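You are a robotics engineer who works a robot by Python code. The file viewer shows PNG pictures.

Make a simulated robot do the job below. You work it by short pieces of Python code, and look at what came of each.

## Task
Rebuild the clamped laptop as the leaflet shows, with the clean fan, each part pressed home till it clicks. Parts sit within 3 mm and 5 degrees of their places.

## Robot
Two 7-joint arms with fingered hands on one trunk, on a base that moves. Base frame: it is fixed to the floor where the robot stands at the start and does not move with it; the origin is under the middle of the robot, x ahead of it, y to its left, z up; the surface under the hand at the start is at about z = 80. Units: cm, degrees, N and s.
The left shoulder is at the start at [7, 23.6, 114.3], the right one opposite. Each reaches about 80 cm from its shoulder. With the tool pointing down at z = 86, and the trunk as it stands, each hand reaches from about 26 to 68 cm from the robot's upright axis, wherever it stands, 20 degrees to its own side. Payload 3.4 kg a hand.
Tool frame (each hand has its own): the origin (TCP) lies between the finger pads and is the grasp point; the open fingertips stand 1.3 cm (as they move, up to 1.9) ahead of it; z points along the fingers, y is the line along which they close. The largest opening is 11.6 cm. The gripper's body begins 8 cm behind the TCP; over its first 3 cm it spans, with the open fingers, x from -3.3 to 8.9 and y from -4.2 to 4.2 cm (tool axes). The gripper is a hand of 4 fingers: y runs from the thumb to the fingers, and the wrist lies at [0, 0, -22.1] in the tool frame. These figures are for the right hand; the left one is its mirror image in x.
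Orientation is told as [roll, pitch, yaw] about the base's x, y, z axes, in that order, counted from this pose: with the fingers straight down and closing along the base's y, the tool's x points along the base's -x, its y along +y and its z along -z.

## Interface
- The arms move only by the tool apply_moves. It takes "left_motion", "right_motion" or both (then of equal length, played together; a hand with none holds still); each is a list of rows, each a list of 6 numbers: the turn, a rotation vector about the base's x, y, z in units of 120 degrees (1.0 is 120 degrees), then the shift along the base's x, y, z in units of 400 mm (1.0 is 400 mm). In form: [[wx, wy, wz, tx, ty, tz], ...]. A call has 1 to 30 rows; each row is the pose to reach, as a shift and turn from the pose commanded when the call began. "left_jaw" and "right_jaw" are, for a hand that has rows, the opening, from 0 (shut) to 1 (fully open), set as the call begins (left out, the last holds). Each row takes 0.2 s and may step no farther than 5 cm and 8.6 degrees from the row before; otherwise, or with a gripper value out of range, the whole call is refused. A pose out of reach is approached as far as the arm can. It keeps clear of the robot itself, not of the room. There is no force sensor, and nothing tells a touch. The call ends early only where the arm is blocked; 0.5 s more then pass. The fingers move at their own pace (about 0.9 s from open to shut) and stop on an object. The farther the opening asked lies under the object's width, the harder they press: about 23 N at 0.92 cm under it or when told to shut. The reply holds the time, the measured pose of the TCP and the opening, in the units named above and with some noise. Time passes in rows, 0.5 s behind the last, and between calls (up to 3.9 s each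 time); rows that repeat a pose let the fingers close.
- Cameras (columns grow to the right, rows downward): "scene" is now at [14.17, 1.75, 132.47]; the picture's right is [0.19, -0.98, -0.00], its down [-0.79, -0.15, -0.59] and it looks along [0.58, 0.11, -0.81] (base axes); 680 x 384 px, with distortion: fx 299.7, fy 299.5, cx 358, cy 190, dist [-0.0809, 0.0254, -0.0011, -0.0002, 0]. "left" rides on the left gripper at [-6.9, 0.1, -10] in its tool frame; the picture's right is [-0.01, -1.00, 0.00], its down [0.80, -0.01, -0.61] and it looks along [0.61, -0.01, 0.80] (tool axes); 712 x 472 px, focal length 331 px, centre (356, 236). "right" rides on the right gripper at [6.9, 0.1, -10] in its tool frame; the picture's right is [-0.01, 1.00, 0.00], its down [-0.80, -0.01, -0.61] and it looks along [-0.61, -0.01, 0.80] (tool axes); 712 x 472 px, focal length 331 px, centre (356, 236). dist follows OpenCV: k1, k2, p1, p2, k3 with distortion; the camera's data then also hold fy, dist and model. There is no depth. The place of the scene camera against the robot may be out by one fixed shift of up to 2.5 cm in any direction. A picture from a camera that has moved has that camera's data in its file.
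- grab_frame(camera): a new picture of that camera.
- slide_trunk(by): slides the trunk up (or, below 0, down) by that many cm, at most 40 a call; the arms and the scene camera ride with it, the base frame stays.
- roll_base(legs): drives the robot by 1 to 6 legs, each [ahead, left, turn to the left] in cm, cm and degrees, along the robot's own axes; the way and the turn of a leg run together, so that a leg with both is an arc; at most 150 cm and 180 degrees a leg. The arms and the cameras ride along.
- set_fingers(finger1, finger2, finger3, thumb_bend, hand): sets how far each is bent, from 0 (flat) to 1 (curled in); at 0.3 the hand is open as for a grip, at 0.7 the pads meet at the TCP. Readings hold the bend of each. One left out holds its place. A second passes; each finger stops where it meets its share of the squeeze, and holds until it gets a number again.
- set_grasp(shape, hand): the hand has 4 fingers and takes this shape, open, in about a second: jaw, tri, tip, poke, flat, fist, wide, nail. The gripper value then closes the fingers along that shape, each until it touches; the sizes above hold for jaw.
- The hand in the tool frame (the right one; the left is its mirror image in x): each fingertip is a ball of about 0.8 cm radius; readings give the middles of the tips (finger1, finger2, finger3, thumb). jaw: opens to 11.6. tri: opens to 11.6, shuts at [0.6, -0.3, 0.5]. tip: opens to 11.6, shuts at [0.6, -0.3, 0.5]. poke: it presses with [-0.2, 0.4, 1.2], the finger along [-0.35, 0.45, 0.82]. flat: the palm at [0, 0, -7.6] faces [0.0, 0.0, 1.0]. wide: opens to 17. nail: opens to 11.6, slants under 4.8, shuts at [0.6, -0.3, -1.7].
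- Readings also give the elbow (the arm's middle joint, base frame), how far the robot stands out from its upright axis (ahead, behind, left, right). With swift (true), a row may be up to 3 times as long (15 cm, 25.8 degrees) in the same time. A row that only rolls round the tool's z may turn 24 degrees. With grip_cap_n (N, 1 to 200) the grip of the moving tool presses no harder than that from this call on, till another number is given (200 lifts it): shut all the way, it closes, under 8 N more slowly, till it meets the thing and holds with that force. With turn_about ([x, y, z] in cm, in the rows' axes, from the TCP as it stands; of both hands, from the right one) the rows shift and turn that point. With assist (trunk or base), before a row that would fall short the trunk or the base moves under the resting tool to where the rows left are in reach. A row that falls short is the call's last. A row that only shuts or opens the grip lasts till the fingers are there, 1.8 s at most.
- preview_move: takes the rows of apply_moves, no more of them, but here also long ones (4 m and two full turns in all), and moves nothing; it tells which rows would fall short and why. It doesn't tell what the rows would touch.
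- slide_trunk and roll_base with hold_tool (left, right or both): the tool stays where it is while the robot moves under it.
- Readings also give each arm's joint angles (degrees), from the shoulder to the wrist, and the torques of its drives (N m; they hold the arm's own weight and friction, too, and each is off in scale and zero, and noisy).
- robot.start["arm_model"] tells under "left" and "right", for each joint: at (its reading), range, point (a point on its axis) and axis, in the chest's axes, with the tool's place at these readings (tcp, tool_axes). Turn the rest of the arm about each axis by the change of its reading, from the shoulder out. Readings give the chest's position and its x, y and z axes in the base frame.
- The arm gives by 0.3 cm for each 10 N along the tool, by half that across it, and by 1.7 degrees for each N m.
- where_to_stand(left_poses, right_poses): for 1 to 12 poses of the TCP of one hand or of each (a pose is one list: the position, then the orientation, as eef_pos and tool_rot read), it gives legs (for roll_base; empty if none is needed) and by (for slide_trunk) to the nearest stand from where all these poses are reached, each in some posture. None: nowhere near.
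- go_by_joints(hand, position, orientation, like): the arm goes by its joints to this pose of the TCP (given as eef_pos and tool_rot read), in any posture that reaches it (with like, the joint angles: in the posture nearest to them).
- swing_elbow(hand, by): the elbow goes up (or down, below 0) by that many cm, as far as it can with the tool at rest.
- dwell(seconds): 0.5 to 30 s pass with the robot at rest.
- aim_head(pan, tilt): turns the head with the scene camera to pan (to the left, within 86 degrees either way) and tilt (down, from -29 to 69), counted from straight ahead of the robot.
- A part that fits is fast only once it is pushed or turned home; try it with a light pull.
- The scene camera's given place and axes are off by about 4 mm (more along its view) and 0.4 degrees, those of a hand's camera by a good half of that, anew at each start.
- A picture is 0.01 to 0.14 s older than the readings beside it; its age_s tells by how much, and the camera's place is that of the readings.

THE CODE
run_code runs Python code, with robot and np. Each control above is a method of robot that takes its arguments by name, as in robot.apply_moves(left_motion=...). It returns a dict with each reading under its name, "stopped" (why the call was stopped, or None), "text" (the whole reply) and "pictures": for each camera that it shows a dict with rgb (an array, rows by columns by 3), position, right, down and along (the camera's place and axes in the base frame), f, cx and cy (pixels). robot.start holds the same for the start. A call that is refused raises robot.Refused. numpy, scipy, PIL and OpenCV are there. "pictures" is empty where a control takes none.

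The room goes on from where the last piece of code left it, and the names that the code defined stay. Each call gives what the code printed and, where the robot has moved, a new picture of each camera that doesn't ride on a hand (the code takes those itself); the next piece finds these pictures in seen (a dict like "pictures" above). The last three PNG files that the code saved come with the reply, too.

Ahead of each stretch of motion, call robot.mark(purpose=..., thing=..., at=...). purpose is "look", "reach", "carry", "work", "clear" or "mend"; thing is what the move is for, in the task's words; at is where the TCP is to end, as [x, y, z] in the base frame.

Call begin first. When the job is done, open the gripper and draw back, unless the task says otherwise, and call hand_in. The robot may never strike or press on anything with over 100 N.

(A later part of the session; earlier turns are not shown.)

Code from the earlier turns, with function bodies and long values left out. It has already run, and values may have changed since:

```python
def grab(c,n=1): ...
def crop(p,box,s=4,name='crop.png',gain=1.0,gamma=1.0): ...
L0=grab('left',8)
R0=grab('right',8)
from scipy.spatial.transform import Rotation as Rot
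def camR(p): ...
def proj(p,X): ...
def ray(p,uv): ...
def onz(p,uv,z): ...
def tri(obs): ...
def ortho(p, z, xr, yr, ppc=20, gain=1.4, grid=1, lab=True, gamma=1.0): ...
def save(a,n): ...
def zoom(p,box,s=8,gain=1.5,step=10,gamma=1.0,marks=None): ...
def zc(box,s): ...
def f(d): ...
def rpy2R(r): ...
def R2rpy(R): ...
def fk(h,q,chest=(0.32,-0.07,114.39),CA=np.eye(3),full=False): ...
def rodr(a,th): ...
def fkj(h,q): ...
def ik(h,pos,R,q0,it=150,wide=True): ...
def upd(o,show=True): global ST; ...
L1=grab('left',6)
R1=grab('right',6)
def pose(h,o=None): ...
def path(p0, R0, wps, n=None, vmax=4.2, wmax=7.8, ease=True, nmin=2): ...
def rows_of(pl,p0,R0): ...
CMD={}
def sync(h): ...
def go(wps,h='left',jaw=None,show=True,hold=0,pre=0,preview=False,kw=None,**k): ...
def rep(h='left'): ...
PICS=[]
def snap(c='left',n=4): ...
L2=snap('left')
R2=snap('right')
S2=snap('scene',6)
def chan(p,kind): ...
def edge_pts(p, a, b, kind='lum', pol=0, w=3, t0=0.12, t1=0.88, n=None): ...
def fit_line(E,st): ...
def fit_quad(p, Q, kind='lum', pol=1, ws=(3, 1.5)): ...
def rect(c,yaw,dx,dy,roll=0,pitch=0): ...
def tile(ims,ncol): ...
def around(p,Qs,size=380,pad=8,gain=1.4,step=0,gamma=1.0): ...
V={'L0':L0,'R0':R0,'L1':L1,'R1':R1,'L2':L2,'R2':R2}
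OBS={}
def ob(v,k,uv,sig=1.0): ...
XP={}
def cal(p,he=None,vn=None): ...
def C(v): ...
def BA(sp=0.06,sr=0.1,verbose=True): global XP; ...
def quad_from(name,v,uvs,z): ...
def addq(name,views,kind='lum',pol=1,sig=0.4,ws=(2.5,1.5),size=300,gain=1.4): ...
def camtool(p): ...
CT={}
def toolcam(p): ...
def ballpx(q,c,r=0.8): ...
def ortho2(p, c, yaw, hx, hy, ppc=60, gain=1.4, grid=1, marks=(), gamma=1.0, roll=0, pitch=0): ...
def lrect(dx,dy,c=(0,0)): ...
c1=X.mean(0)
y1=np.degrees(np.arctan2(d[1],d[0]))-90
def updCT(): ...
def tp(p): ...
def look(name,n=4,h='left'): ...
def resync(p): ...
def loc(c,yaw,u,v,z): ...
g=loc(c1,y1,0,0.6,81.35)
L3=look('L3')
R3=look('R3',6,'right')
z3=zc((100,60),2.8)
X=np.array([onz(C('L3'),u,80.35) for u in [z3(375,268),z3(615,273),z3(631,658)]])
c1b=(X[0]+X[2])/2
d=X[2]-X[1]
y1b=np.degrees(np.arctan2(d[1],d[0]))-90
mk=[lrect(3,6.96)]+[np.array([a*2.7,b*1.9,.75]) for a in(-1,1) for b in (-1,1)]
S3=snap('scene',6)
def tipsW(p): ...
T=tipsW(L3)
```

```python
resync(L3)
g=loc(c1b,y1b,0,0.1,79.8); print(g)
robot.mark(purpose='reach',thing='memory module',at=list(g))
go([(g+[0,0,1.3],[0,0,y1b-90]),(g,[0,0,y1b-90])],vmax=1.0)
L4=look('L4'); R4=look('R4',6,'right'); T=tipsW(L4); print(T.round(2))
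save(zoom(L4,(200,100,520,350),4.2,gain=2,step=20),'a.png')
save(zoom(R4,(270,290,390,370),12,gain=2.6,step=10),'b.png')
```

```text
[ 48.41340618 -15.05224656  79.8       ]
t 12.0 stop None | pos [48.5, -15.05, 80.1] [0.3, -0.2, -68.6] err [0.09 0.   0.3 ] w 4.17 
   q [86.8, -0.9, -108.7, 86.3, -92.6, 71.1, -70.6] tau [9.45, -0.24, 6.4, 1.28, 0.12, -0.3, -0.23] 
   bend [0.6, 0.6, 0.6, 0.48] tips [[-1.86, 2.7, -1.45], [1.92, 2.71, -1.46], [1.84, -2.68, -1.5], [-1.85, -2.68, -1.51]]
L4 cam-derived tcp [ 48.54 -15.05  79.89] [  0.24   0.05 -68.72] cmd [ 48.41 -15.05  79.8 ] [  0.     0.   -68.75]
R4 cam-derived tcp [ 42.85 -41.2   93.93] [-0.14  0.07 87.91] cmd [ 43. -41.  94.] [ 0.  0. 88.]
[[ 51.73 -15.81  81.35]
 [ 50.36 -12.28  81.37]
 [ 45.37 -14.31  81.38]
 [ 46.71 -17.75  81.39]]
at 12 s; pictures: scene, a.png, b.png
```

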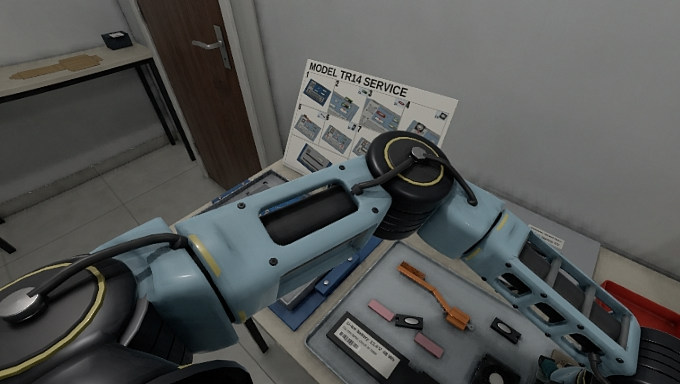

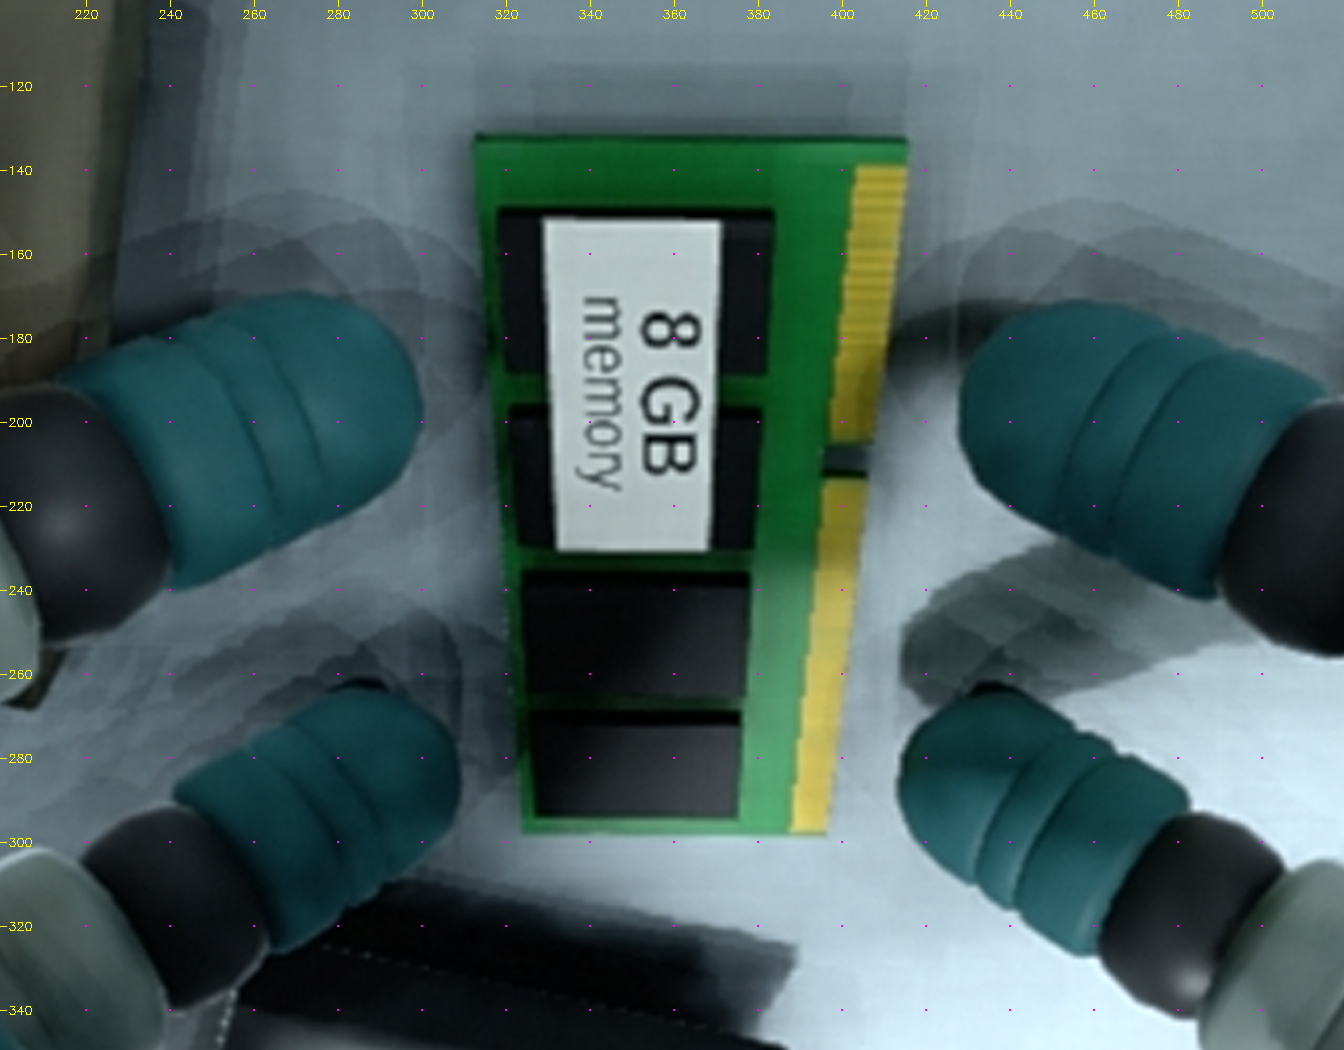

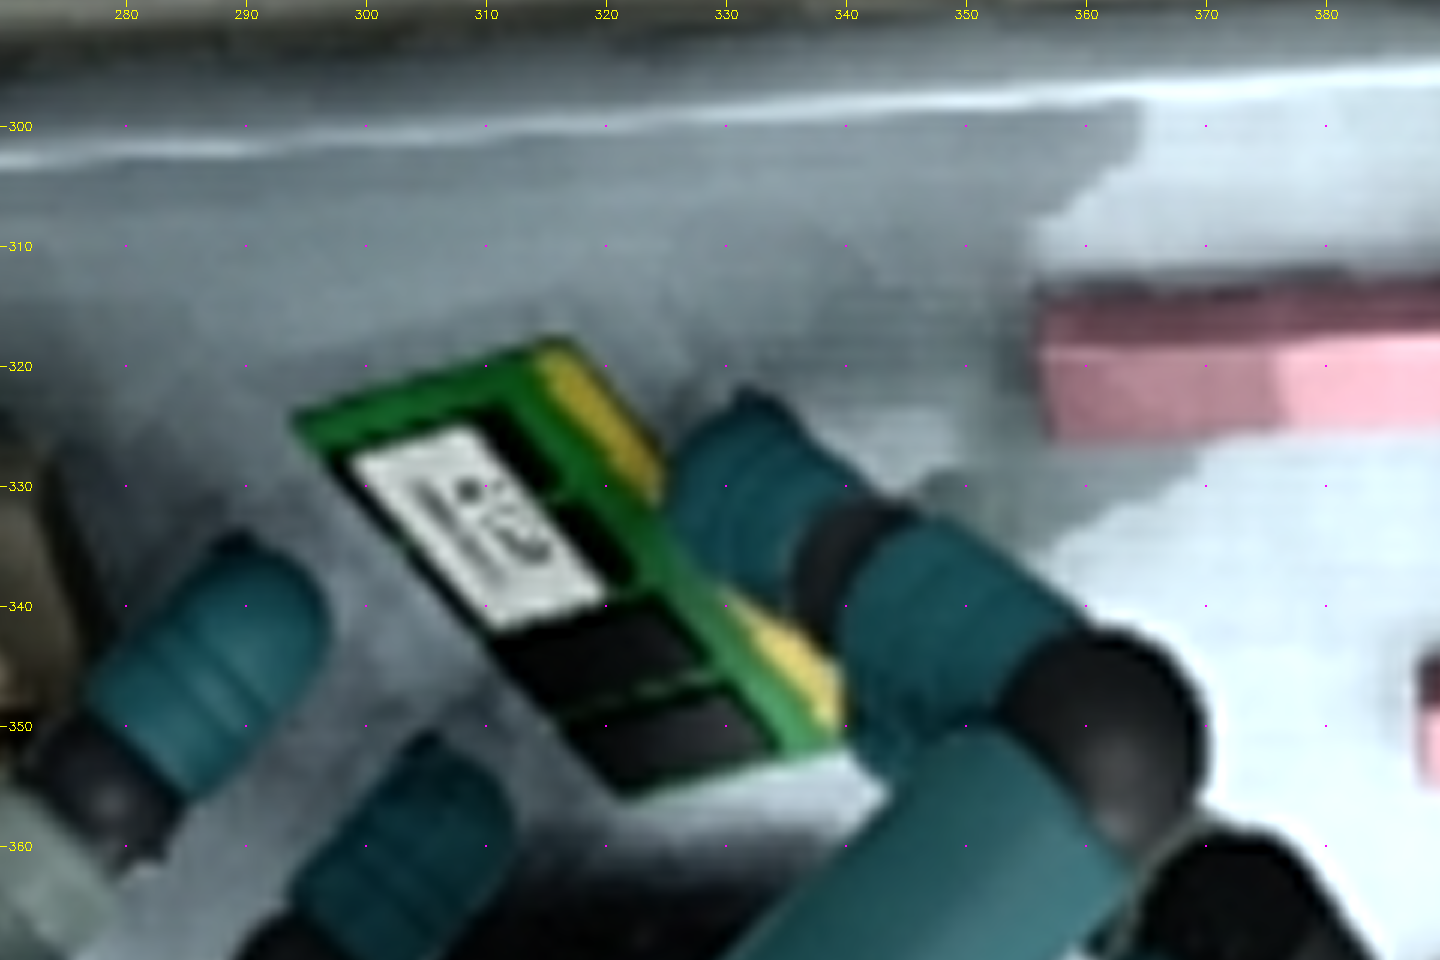

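```python
z4=zc((200,100),4.2)
quad_from('r1m','L4',[z4(543,217),z4(721,218),z4(711,550),z4(558,550)],80.62)
ims=addq('r1m',['L4','R4'],size=400)
ims+=addq('r2l',['R4'],size=400)
ob('L3','dhub',[0,0]); del OBS[('L3','dhub')]
z3=zc((100,60),2.8); ob('L3','hub',z3(428,872))
zz=zc((230,150),5.5); 
ob('L3','r1p1',zz(493,46),.5); ob('L3','r1p2',zz(527,798),.5); ob('L3','r1p0',zz(23,37),.5); ob('L3','r1m2',zz(332,479),.5); ob('L3','r1m3',zz(162,473),.5)
ob('L4','r1p0',z4(474,141),.5); ob('L4','r1p1',z4(909,145),.5); ob('L4','r1p2',z4(828,835),.5); ob('L4','r1p3',z4(521,834),.5)
zr=zc((270,290),12); ob('R4','r1p0',zr(293,428),.7); ob('R4','r1p3',zr(622,800),.7); 
BA()
for k in sorted(XP):
    if k.startswith('r1'): print(k,XP[k].round(2))
save(tile(ims,3),'a.png')
```

```text
left [-0.18 -0.15  0.17 -0.03  0.08  0.05] +- [0.09 0.12 0.13 0.15 0.12 0.12]
right [-0.02 -0.1  -0.36 -0.02 -0.07 -0.02] +- [0.12 0.14 0.13 0.17 0.17 0.13]
scene [ 0. -0.  0.  0.  0. -0.] +- [1.5 1.5 1.5 0.4 0.4 0.4]
L0 32 [-0.01  0.02  0.02  0.01  0.04 -0.01] rms 0.17 worst r2c [-0.8 -0.1]
L1 21 [ 0.01 -0.03 -0.04 -0.04 -0.07 -0.  ] rms 0.26 worst dhub [-0.7  0.8]
L2 18 [ 0.03 -0.   -0.    0.04 -0.03  0.03] rms 0.24 worst r2c [ 0.7 -0.2]
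L3 6 [ 0.03  0.01  0.02  0.02 -0.02 -0.02] rms 0.13 worst hub [-0.3 -0. ]
L4 8 [-0.04  0.   -0.02 -0.01  0.01  0.  ] rms 0.09 worst r1p3 [-0.  -0.2]
R0 22 [-0.05  0.04 -0.01  0.08  0.1  -0.  ] rms 0.16 worst p5_FL [ 0.2 -0.4]
R1 3 [ 0.03 -0.04  0.   -0.06 -0.05  0.  ] rms 0.79 worst dhub [-0.9  1.6]
R2 12 [-0.01 -0.02 -0.   -0.03 -0.    0.03] rms 0.66 worst r1c [-2.2 -0.5]
R4 10 [ 0.01  0.02  0.04  0.08 -0.   -0.02] rms 0.33 worst r1p3 [0.5 1. ]
r1c [ 47.37 -19.57  80.53]
r1l0 [ 48.53 -20.63  80.56]
r1l1 [ 47.34 -21.11  80.57]
r1l2 [ 46.25 -18.46  80.58]
r1l3 [ 47.43 -17.99  80.59]
r1m0 [ 50.56 -17.5   80.52]
r1m1 [ 49.4  -17.95  80.49]
r1m2 [ 48.35 -15.26  80.5 ]
r1m3 [ 49.52 -14.85  80.56]
r1p0 [ 51.17 -17.74  80.25]
r1p1 [ 48.34 -18.83  80.17]
r1p2 [ 45.78 -12.3   80.24]
r1p3 [ 48.63 -11.15  80.23]
at 12 s; pictures: a.png
```

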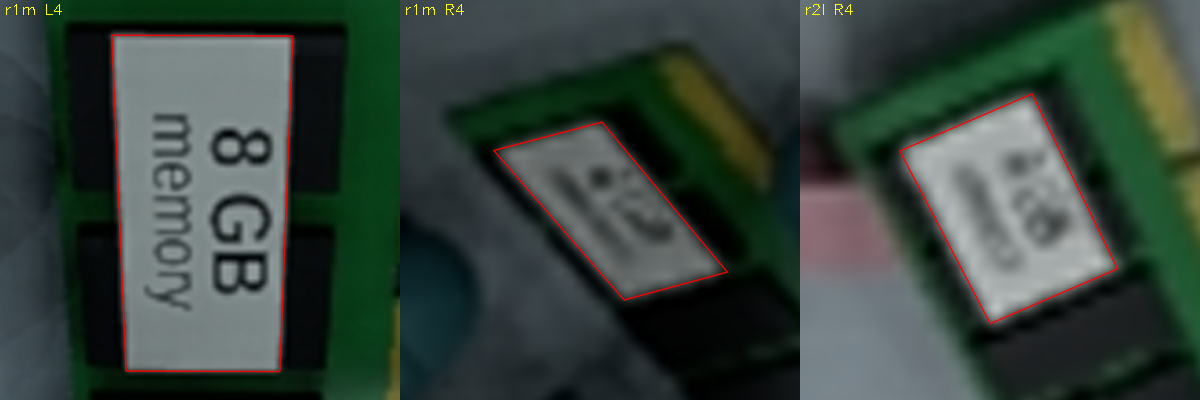

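```python
def rel(d,h='left',n=2,dr=(0,0,0),**k):
    p,R=CMD[h]; return go([(p+np.array(d,float),R2rpy(R)+np.array(dr,float))],h=h,n=n,ease=False,**k)
rel([-0.1,0,-0.5],n=2)
L5=look('L5')
save(zoom(L5,(200,100,520,350),4.2,gain=2,step=20),'a.png')
```

```text
t 12.7 stop None | pos [48.34, -15.26, 79.72] [0.2, -0.3, -68.6] err [ 0.03 -0.21  0.42] w 3.88 
   q [86.4, -1.1, -108.9, 86.1, -92.9, 70.8, -70.4] tau [7.89, 0.74, 4.4, 1.8, 0.15, -0.03, -0.25] 
   bend [0.6, 0.6, 0.61, 0.48] tips [[-1.96, 2.66, -1.56], [1.86, 2.67, -1.54], [1.92, -2.6, -1.63], [-1.88, -2.61, -1.61]]
L5 cam-derived tcp [ 48.4  -15.23  79.6 ] [  0.25  -0.13 -68.73] cmd [ 48.31 -15.05  79.3 ] [  0.     0.   -68.75]
at 13 s; pictures: scene, a.png
```

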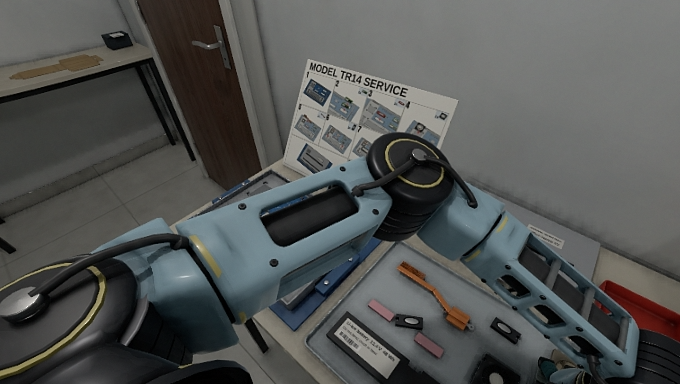

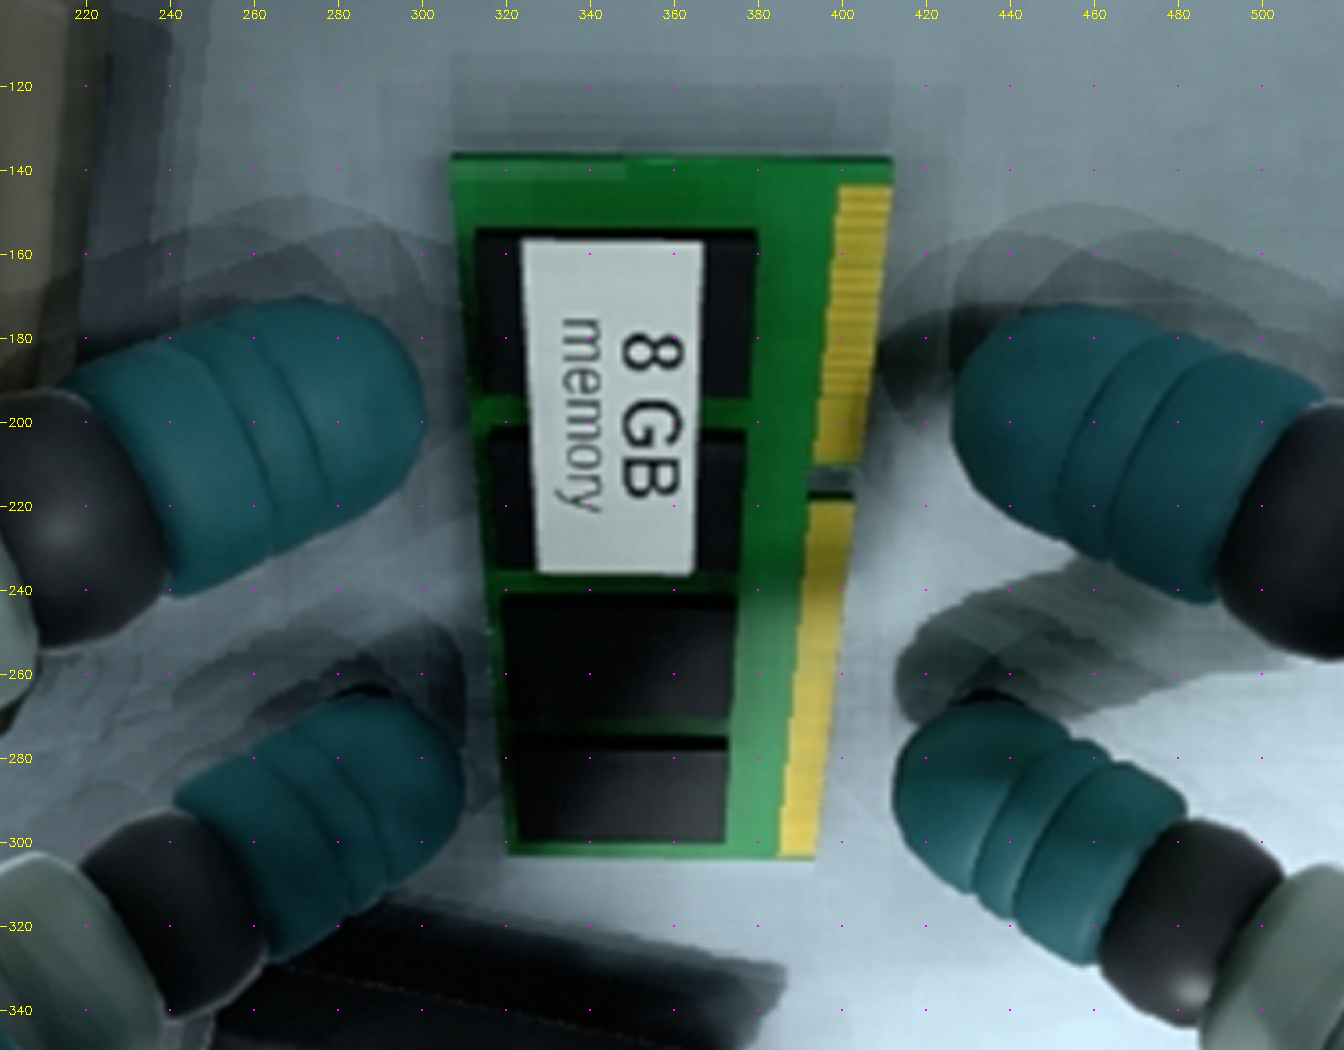

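```python
robot.mark(purpose='reach',thing='memory module',at=list(CMD['left'][0]))
rel([0,0,0],n=1,jaw=0,kw=dict(grip_cap_n=5))
L6=look('L6'); R6=look('R6',6,'right')
save(zoom(L6,(200,100,520,350),4.2,gain=2,step=20),'a.png')
save(zoom(R6,(270,290,390,370),12,gain=2.6,step=10),'b.png')
```

```text
t 13.6 stop None | pos [48.28, -15.22, 79.62] [0.2, -0.2, -68.6] err [-0.03 -0.17  0.32] w 1.96 
   q [86.3, -1.1, -109.0, 86.1, -92.9, 70.7, -70.4] tau [9.89, 0.0, 5.89, 1.26, 0.14, -0.12, -0.23] 
   bend [0.68, 0.68, 0.69, 0.48] tips [[-1.95, 1.81, -1.78], [1.97, 1.81, -1.66], [1.88, -1.95, -1.72], [-1.9, -1.8, -1.68]]
L6 cam-derived tcp [ 48.41 -15.15  79.6 ] [  0.23  -0.16 -68.7 ] cmd [ 48.31 -15.05  79.3 ] [  0.     0.   -68.75]
R6 cam-derived tcp [ 42.86 -41.19  93.95] [-0.14  0.05 87.91] cmd [ 43. -41.  94.] [ 0.  0. 88.]
at 14 s; pictures: scene, a.png, b.png
```

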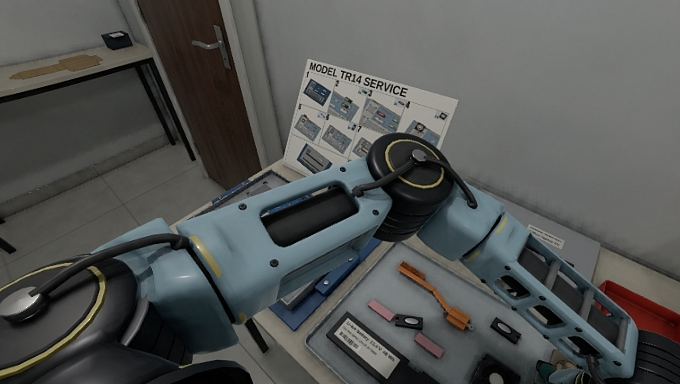

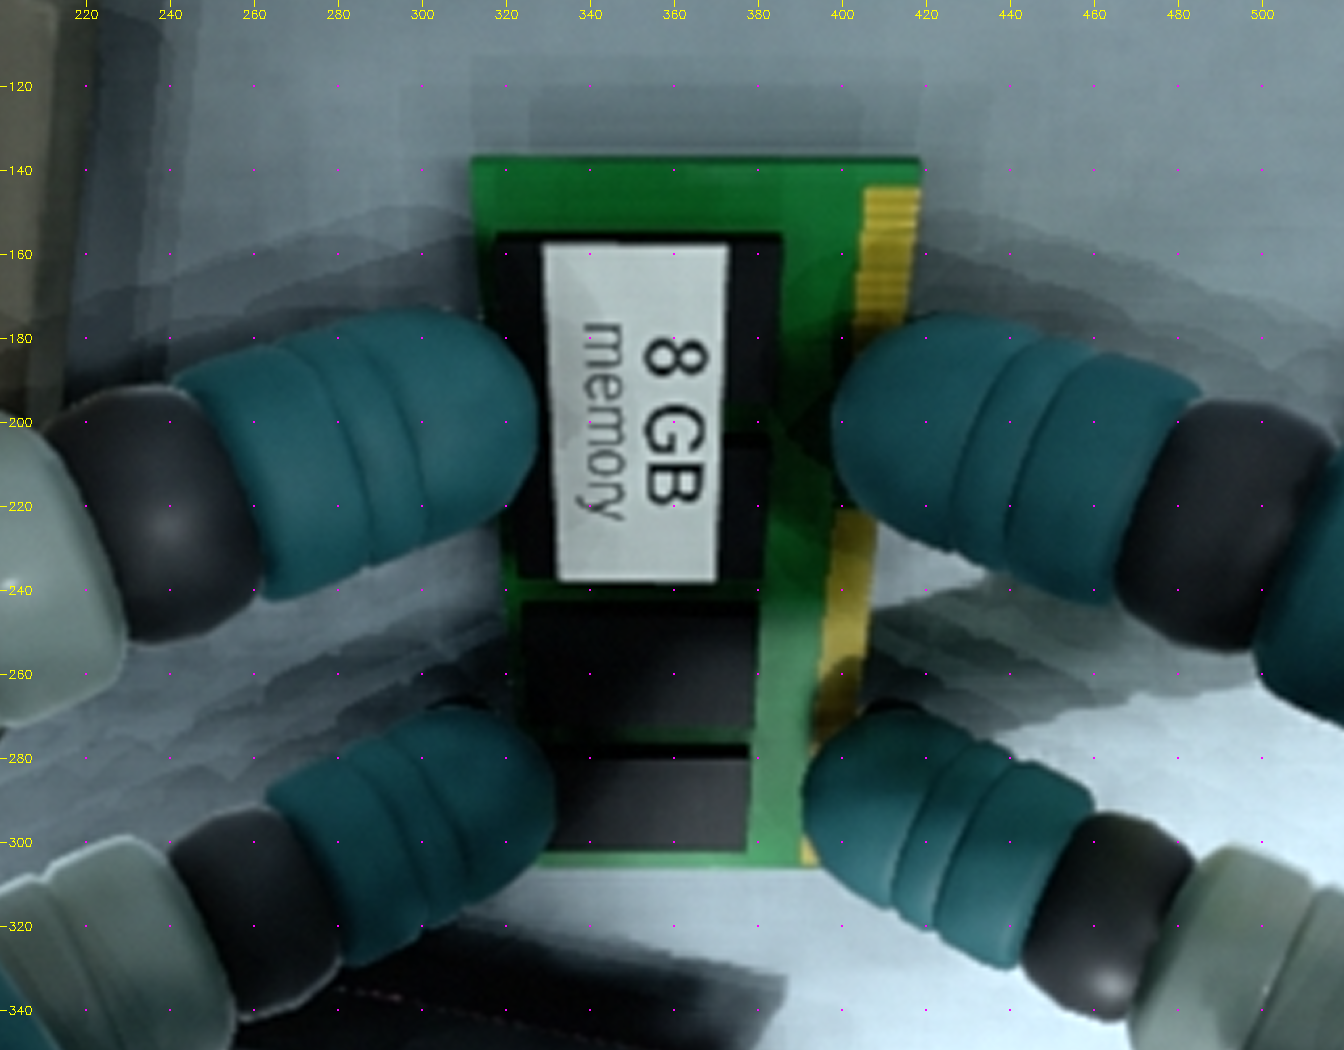

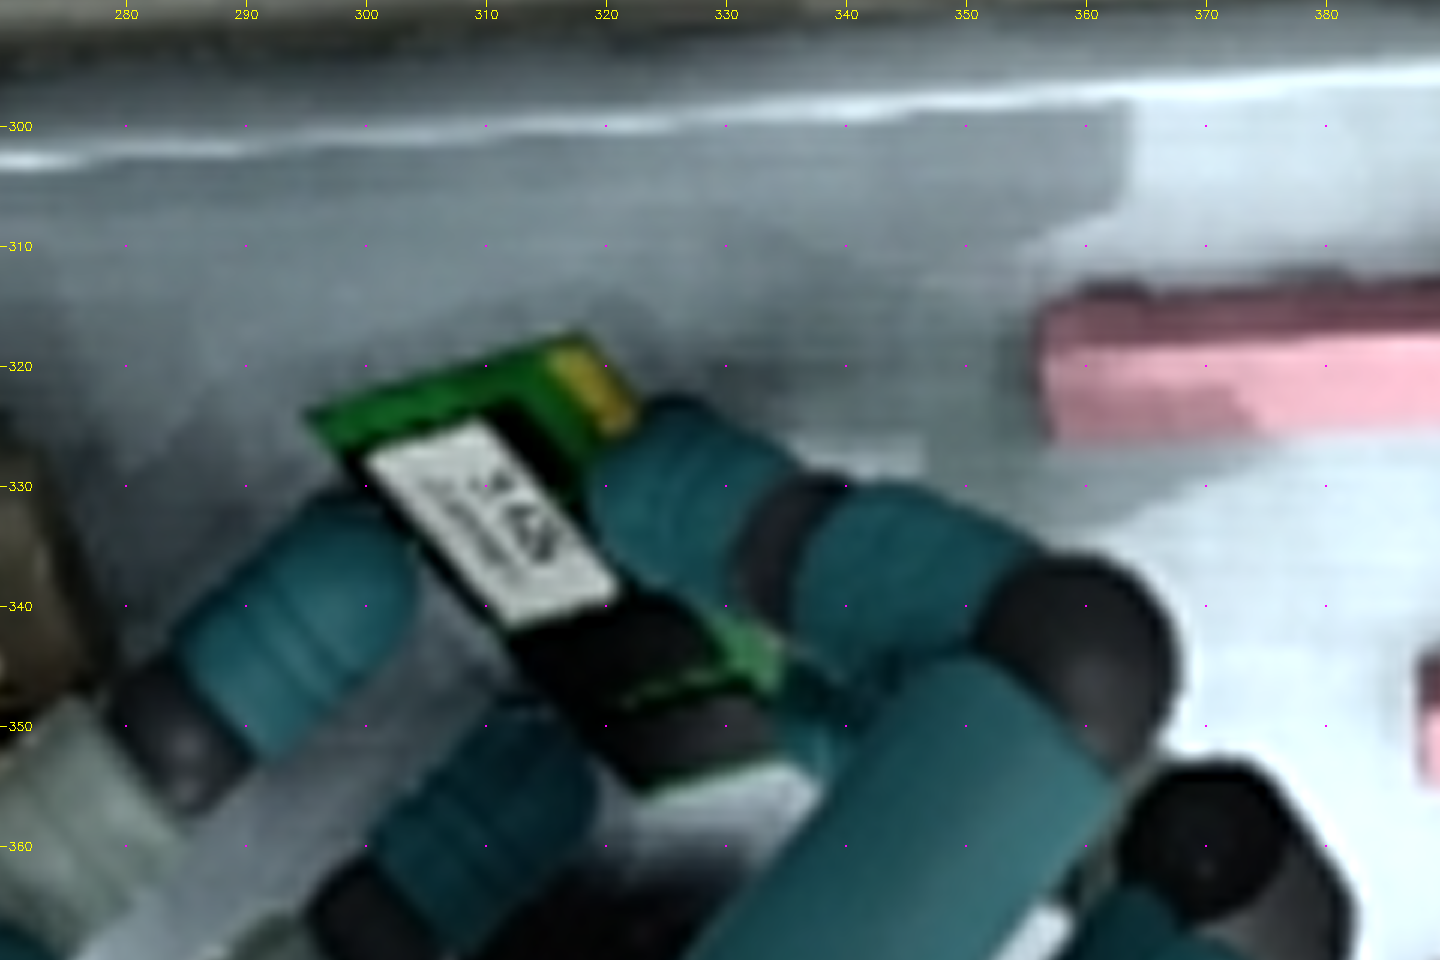

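```python
robot.mark(purpose='carry',thing='memory module',at=[48.3,-15.1,82.5])
rel([0,0,3.2],n=4)
L7=look('L7'); R7=look('R7',6,'right')
save(zoom(L7,(200,100,520,350),4.2,gain=2,step=20),'a.png')
save(zoom(R7,(270,300,390,390),11,gain=2.6,step=10),'b.png')
```

```text
t 14.9 stop None | pos [48.39, -15.11, 82.74] [0.3, -0.2, -68.6] err [ 0.08 -0.06  0.24] w 1.83 
   q [89.4, 0.3, -106.3, 88.7, -90.6, 73.5, -70.1] tau [10.56, 0.66, 6.85, 1.1, 0.2, -0.12, -0.29] 
   bend [0.68, 0.7, 0.7, 0.48] tips [[-1.95, 1.81, -1.78], [1.85, 1.68, -1.77], [1.95, -1.77, -1.8], [-1.83, -1.72, -1.7]]
L7 cam-derived tcp [ 48.38 -15.13  82.79] [  0.27  -0.13 -68.62] cmd [ 48.31 -15.05  82.5 ] [  0.     0.   -68.75]
R7 cam-derived tcp [ 42.86 -41.18  93.96] [-0.13  0.05 87.9 ] cmd [ 43. -41.  94.] [ 0.  0. 88.]
at 15 s; pictures: scene, a.png, b.png
```

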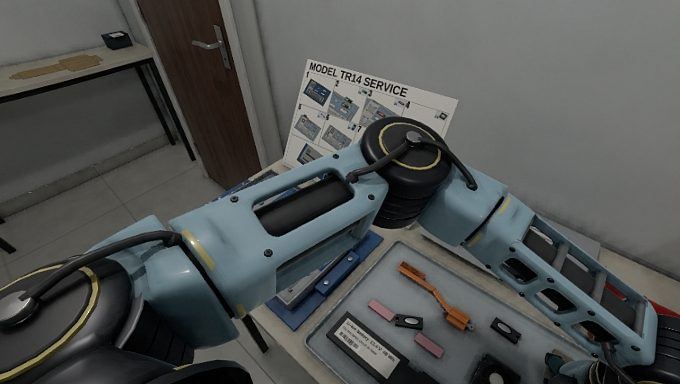

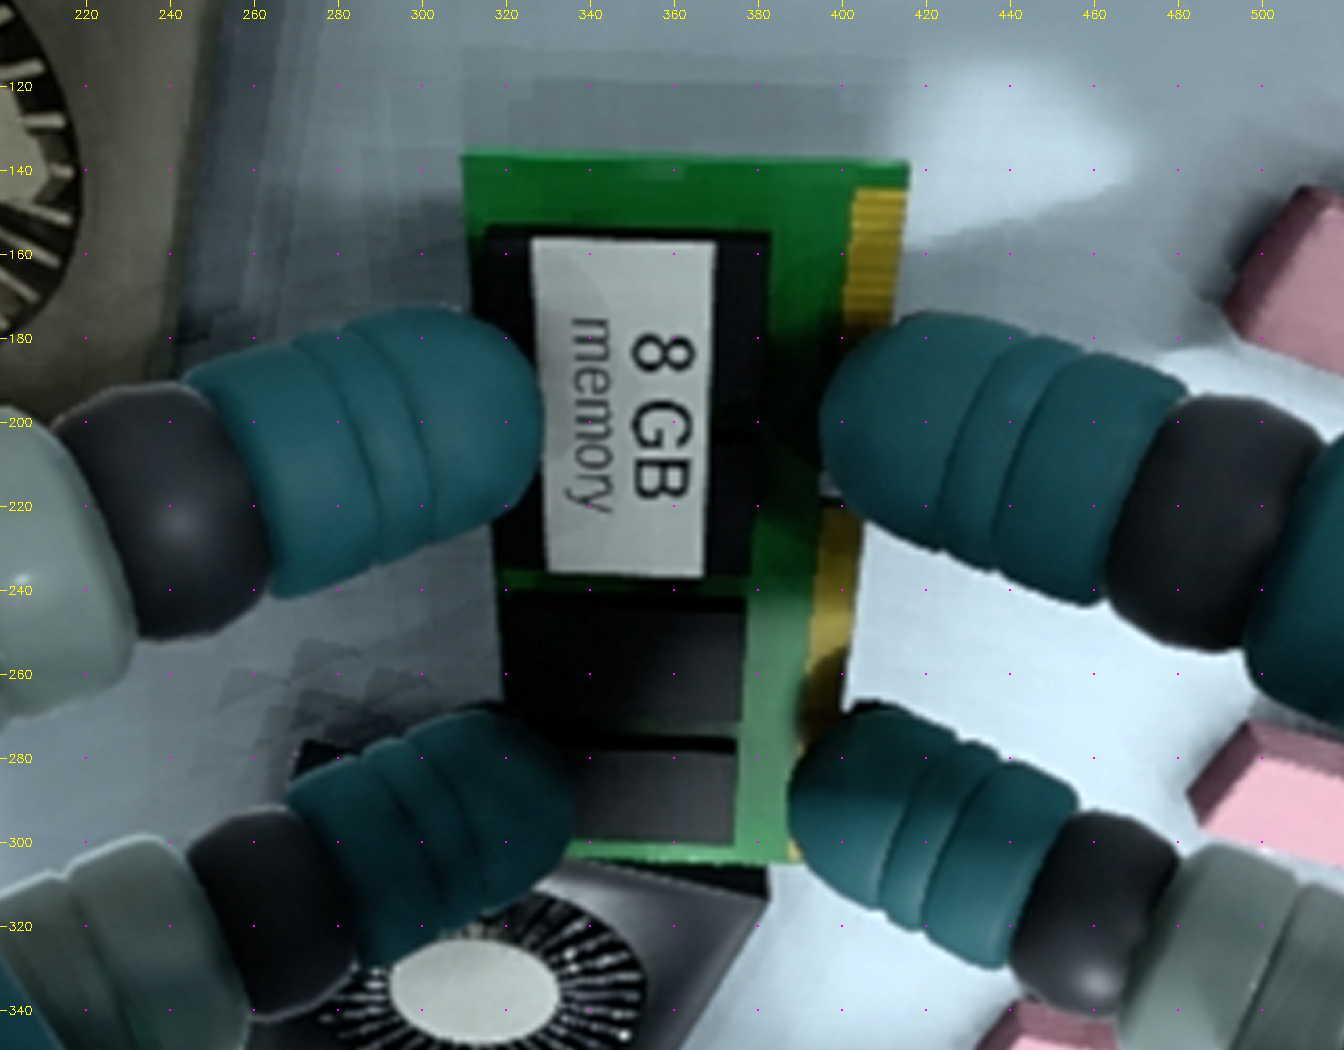

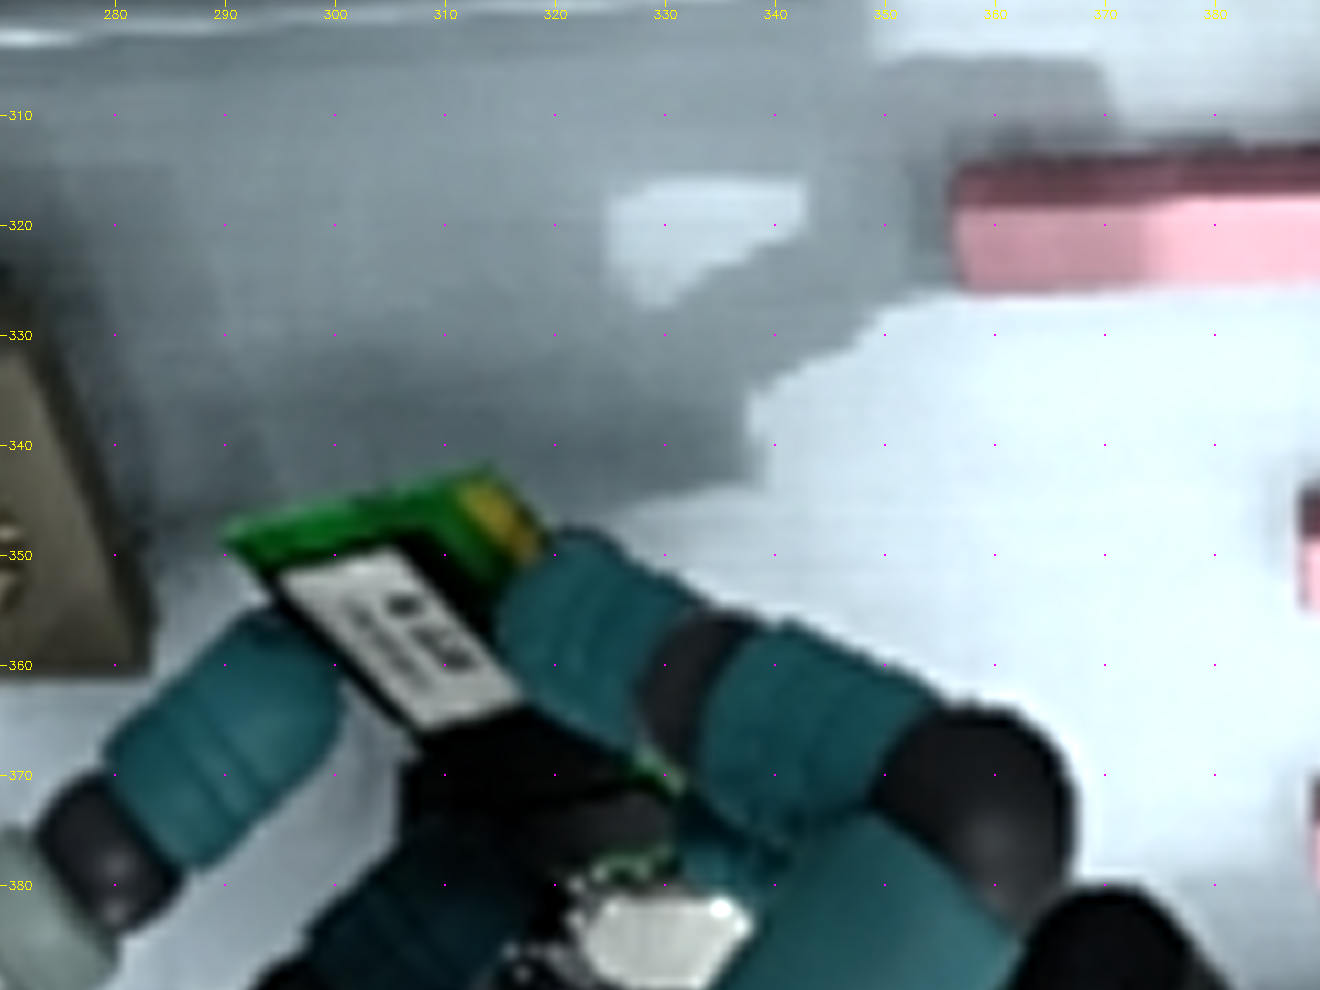

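```python
resync(L7)
robot.mark(purpose='carry',thing='memory module',at=[52.6,33.7,82.0])
wp=[([48.3,-10,88.5],[0,0,-50]),([49.8,31.5,90.5],[0,0,92.5])]
go(wp)
L8=look('L8'); S8=snap('scene',6); V['S8']=S8
save(zoom(L8,(0,0,712,472),2,gain=1.3,step=50),'a.png')
save(zoom(L8,(230,0,500,170),5.5,gain=1.3,step=10),'b.png')
```

```text
t 20.5 stop None | pos [49.73, 31.28, 90.47] [-0.6, 0.0, 92.2] err [-0.07 -0.22 -0.03] w 0.01 
   q [105.4, 86.2, -108.6, 116.0, -90.8, 86.2, 31.8] tau [4.55, -2.16, 6.16, 0.91, 0.06, -0.26, -0.21] 
   bend [0.76, 0.76, 0.76, 0.55] tips [[-1.96, 0.62, -1.68], [1.97, 0.58, -1.78], [1.88, -0.68, -1.69], [-1.9, -0.63, -1.76]]
L8 cam-derived tcp [49.77 31.29 90.37] [-0.57 -0.01 92.15] cmd [49.8 31.5 90.5] [ 0.   0.  92.5]
at 21 s; pictures: scene, a.png, b.png
```

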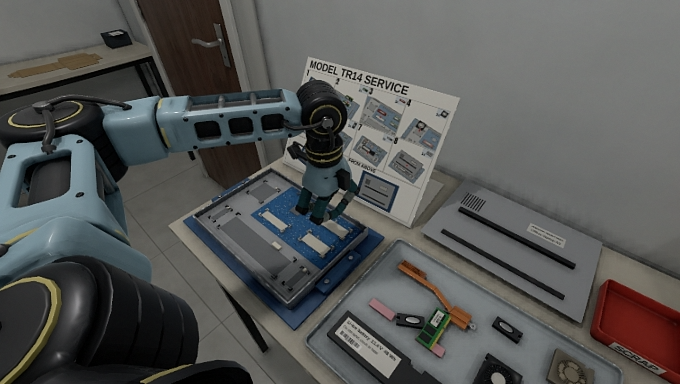

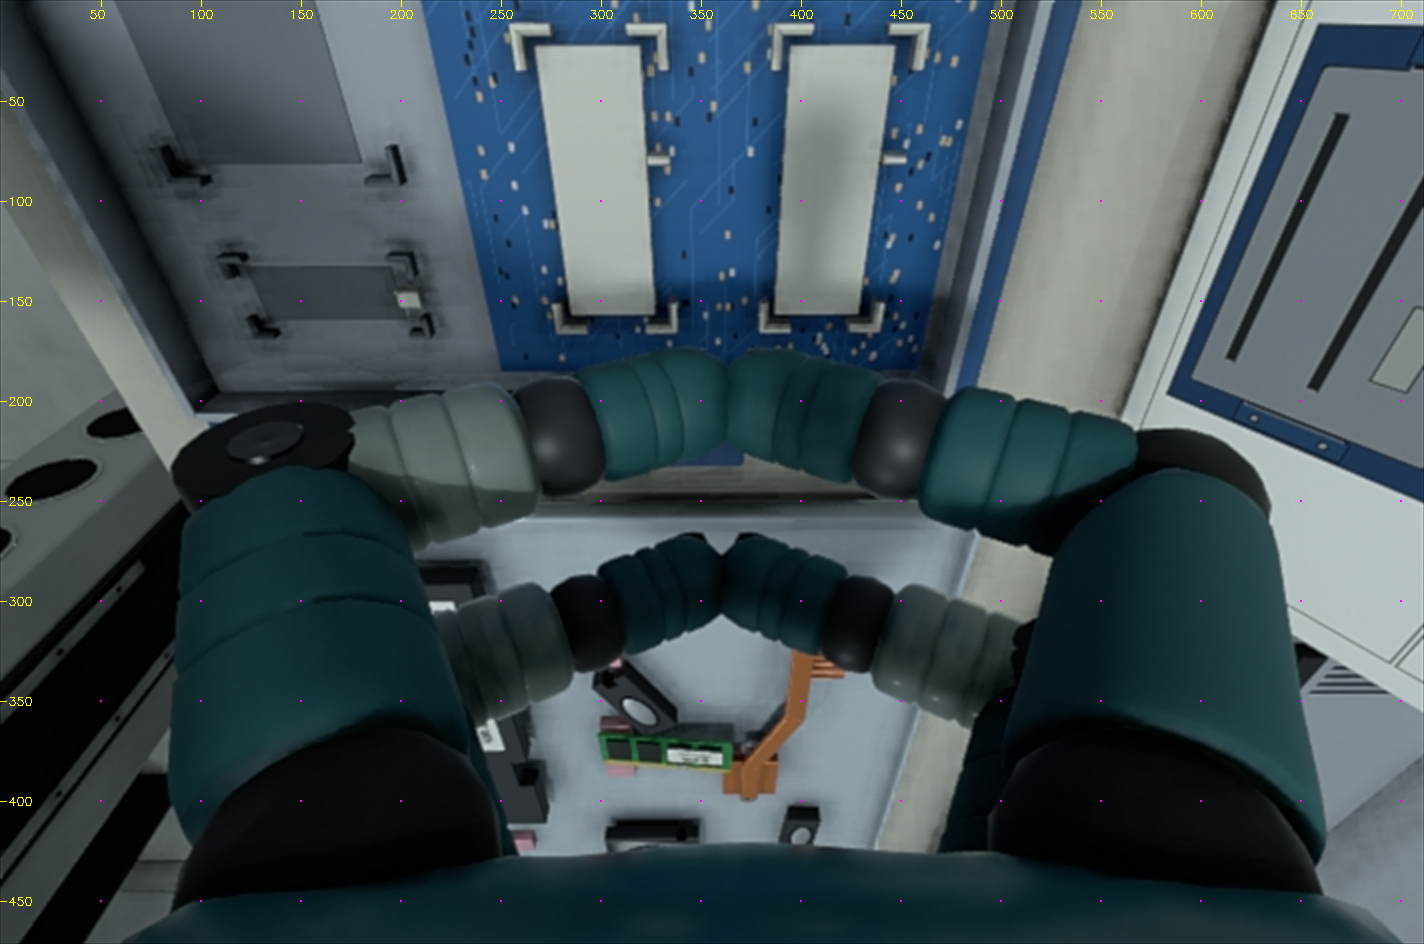

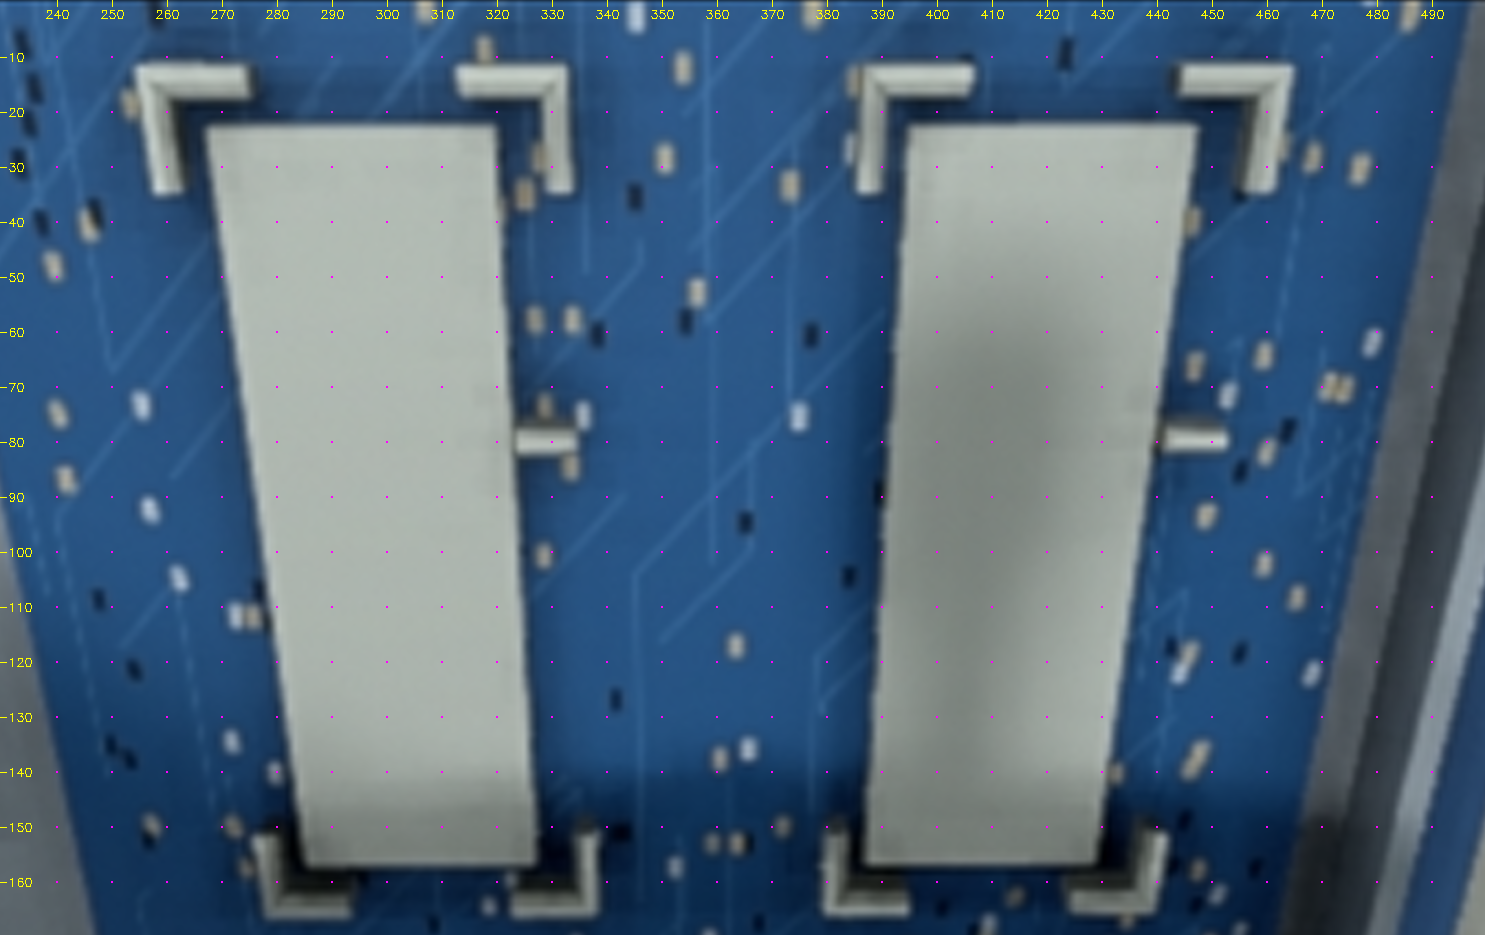

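```python
save(zoom(L8,(270,310,440,430),8,gain=1.5,step=10),'a.png')
save(tile([zoom(S2,(360,250,540,384),7,step=10),zoom(S8,(360,250,540,384),7,step=10)],1),'b.png')
```

```text
at 21 s; pictures: a.png, b.png
```

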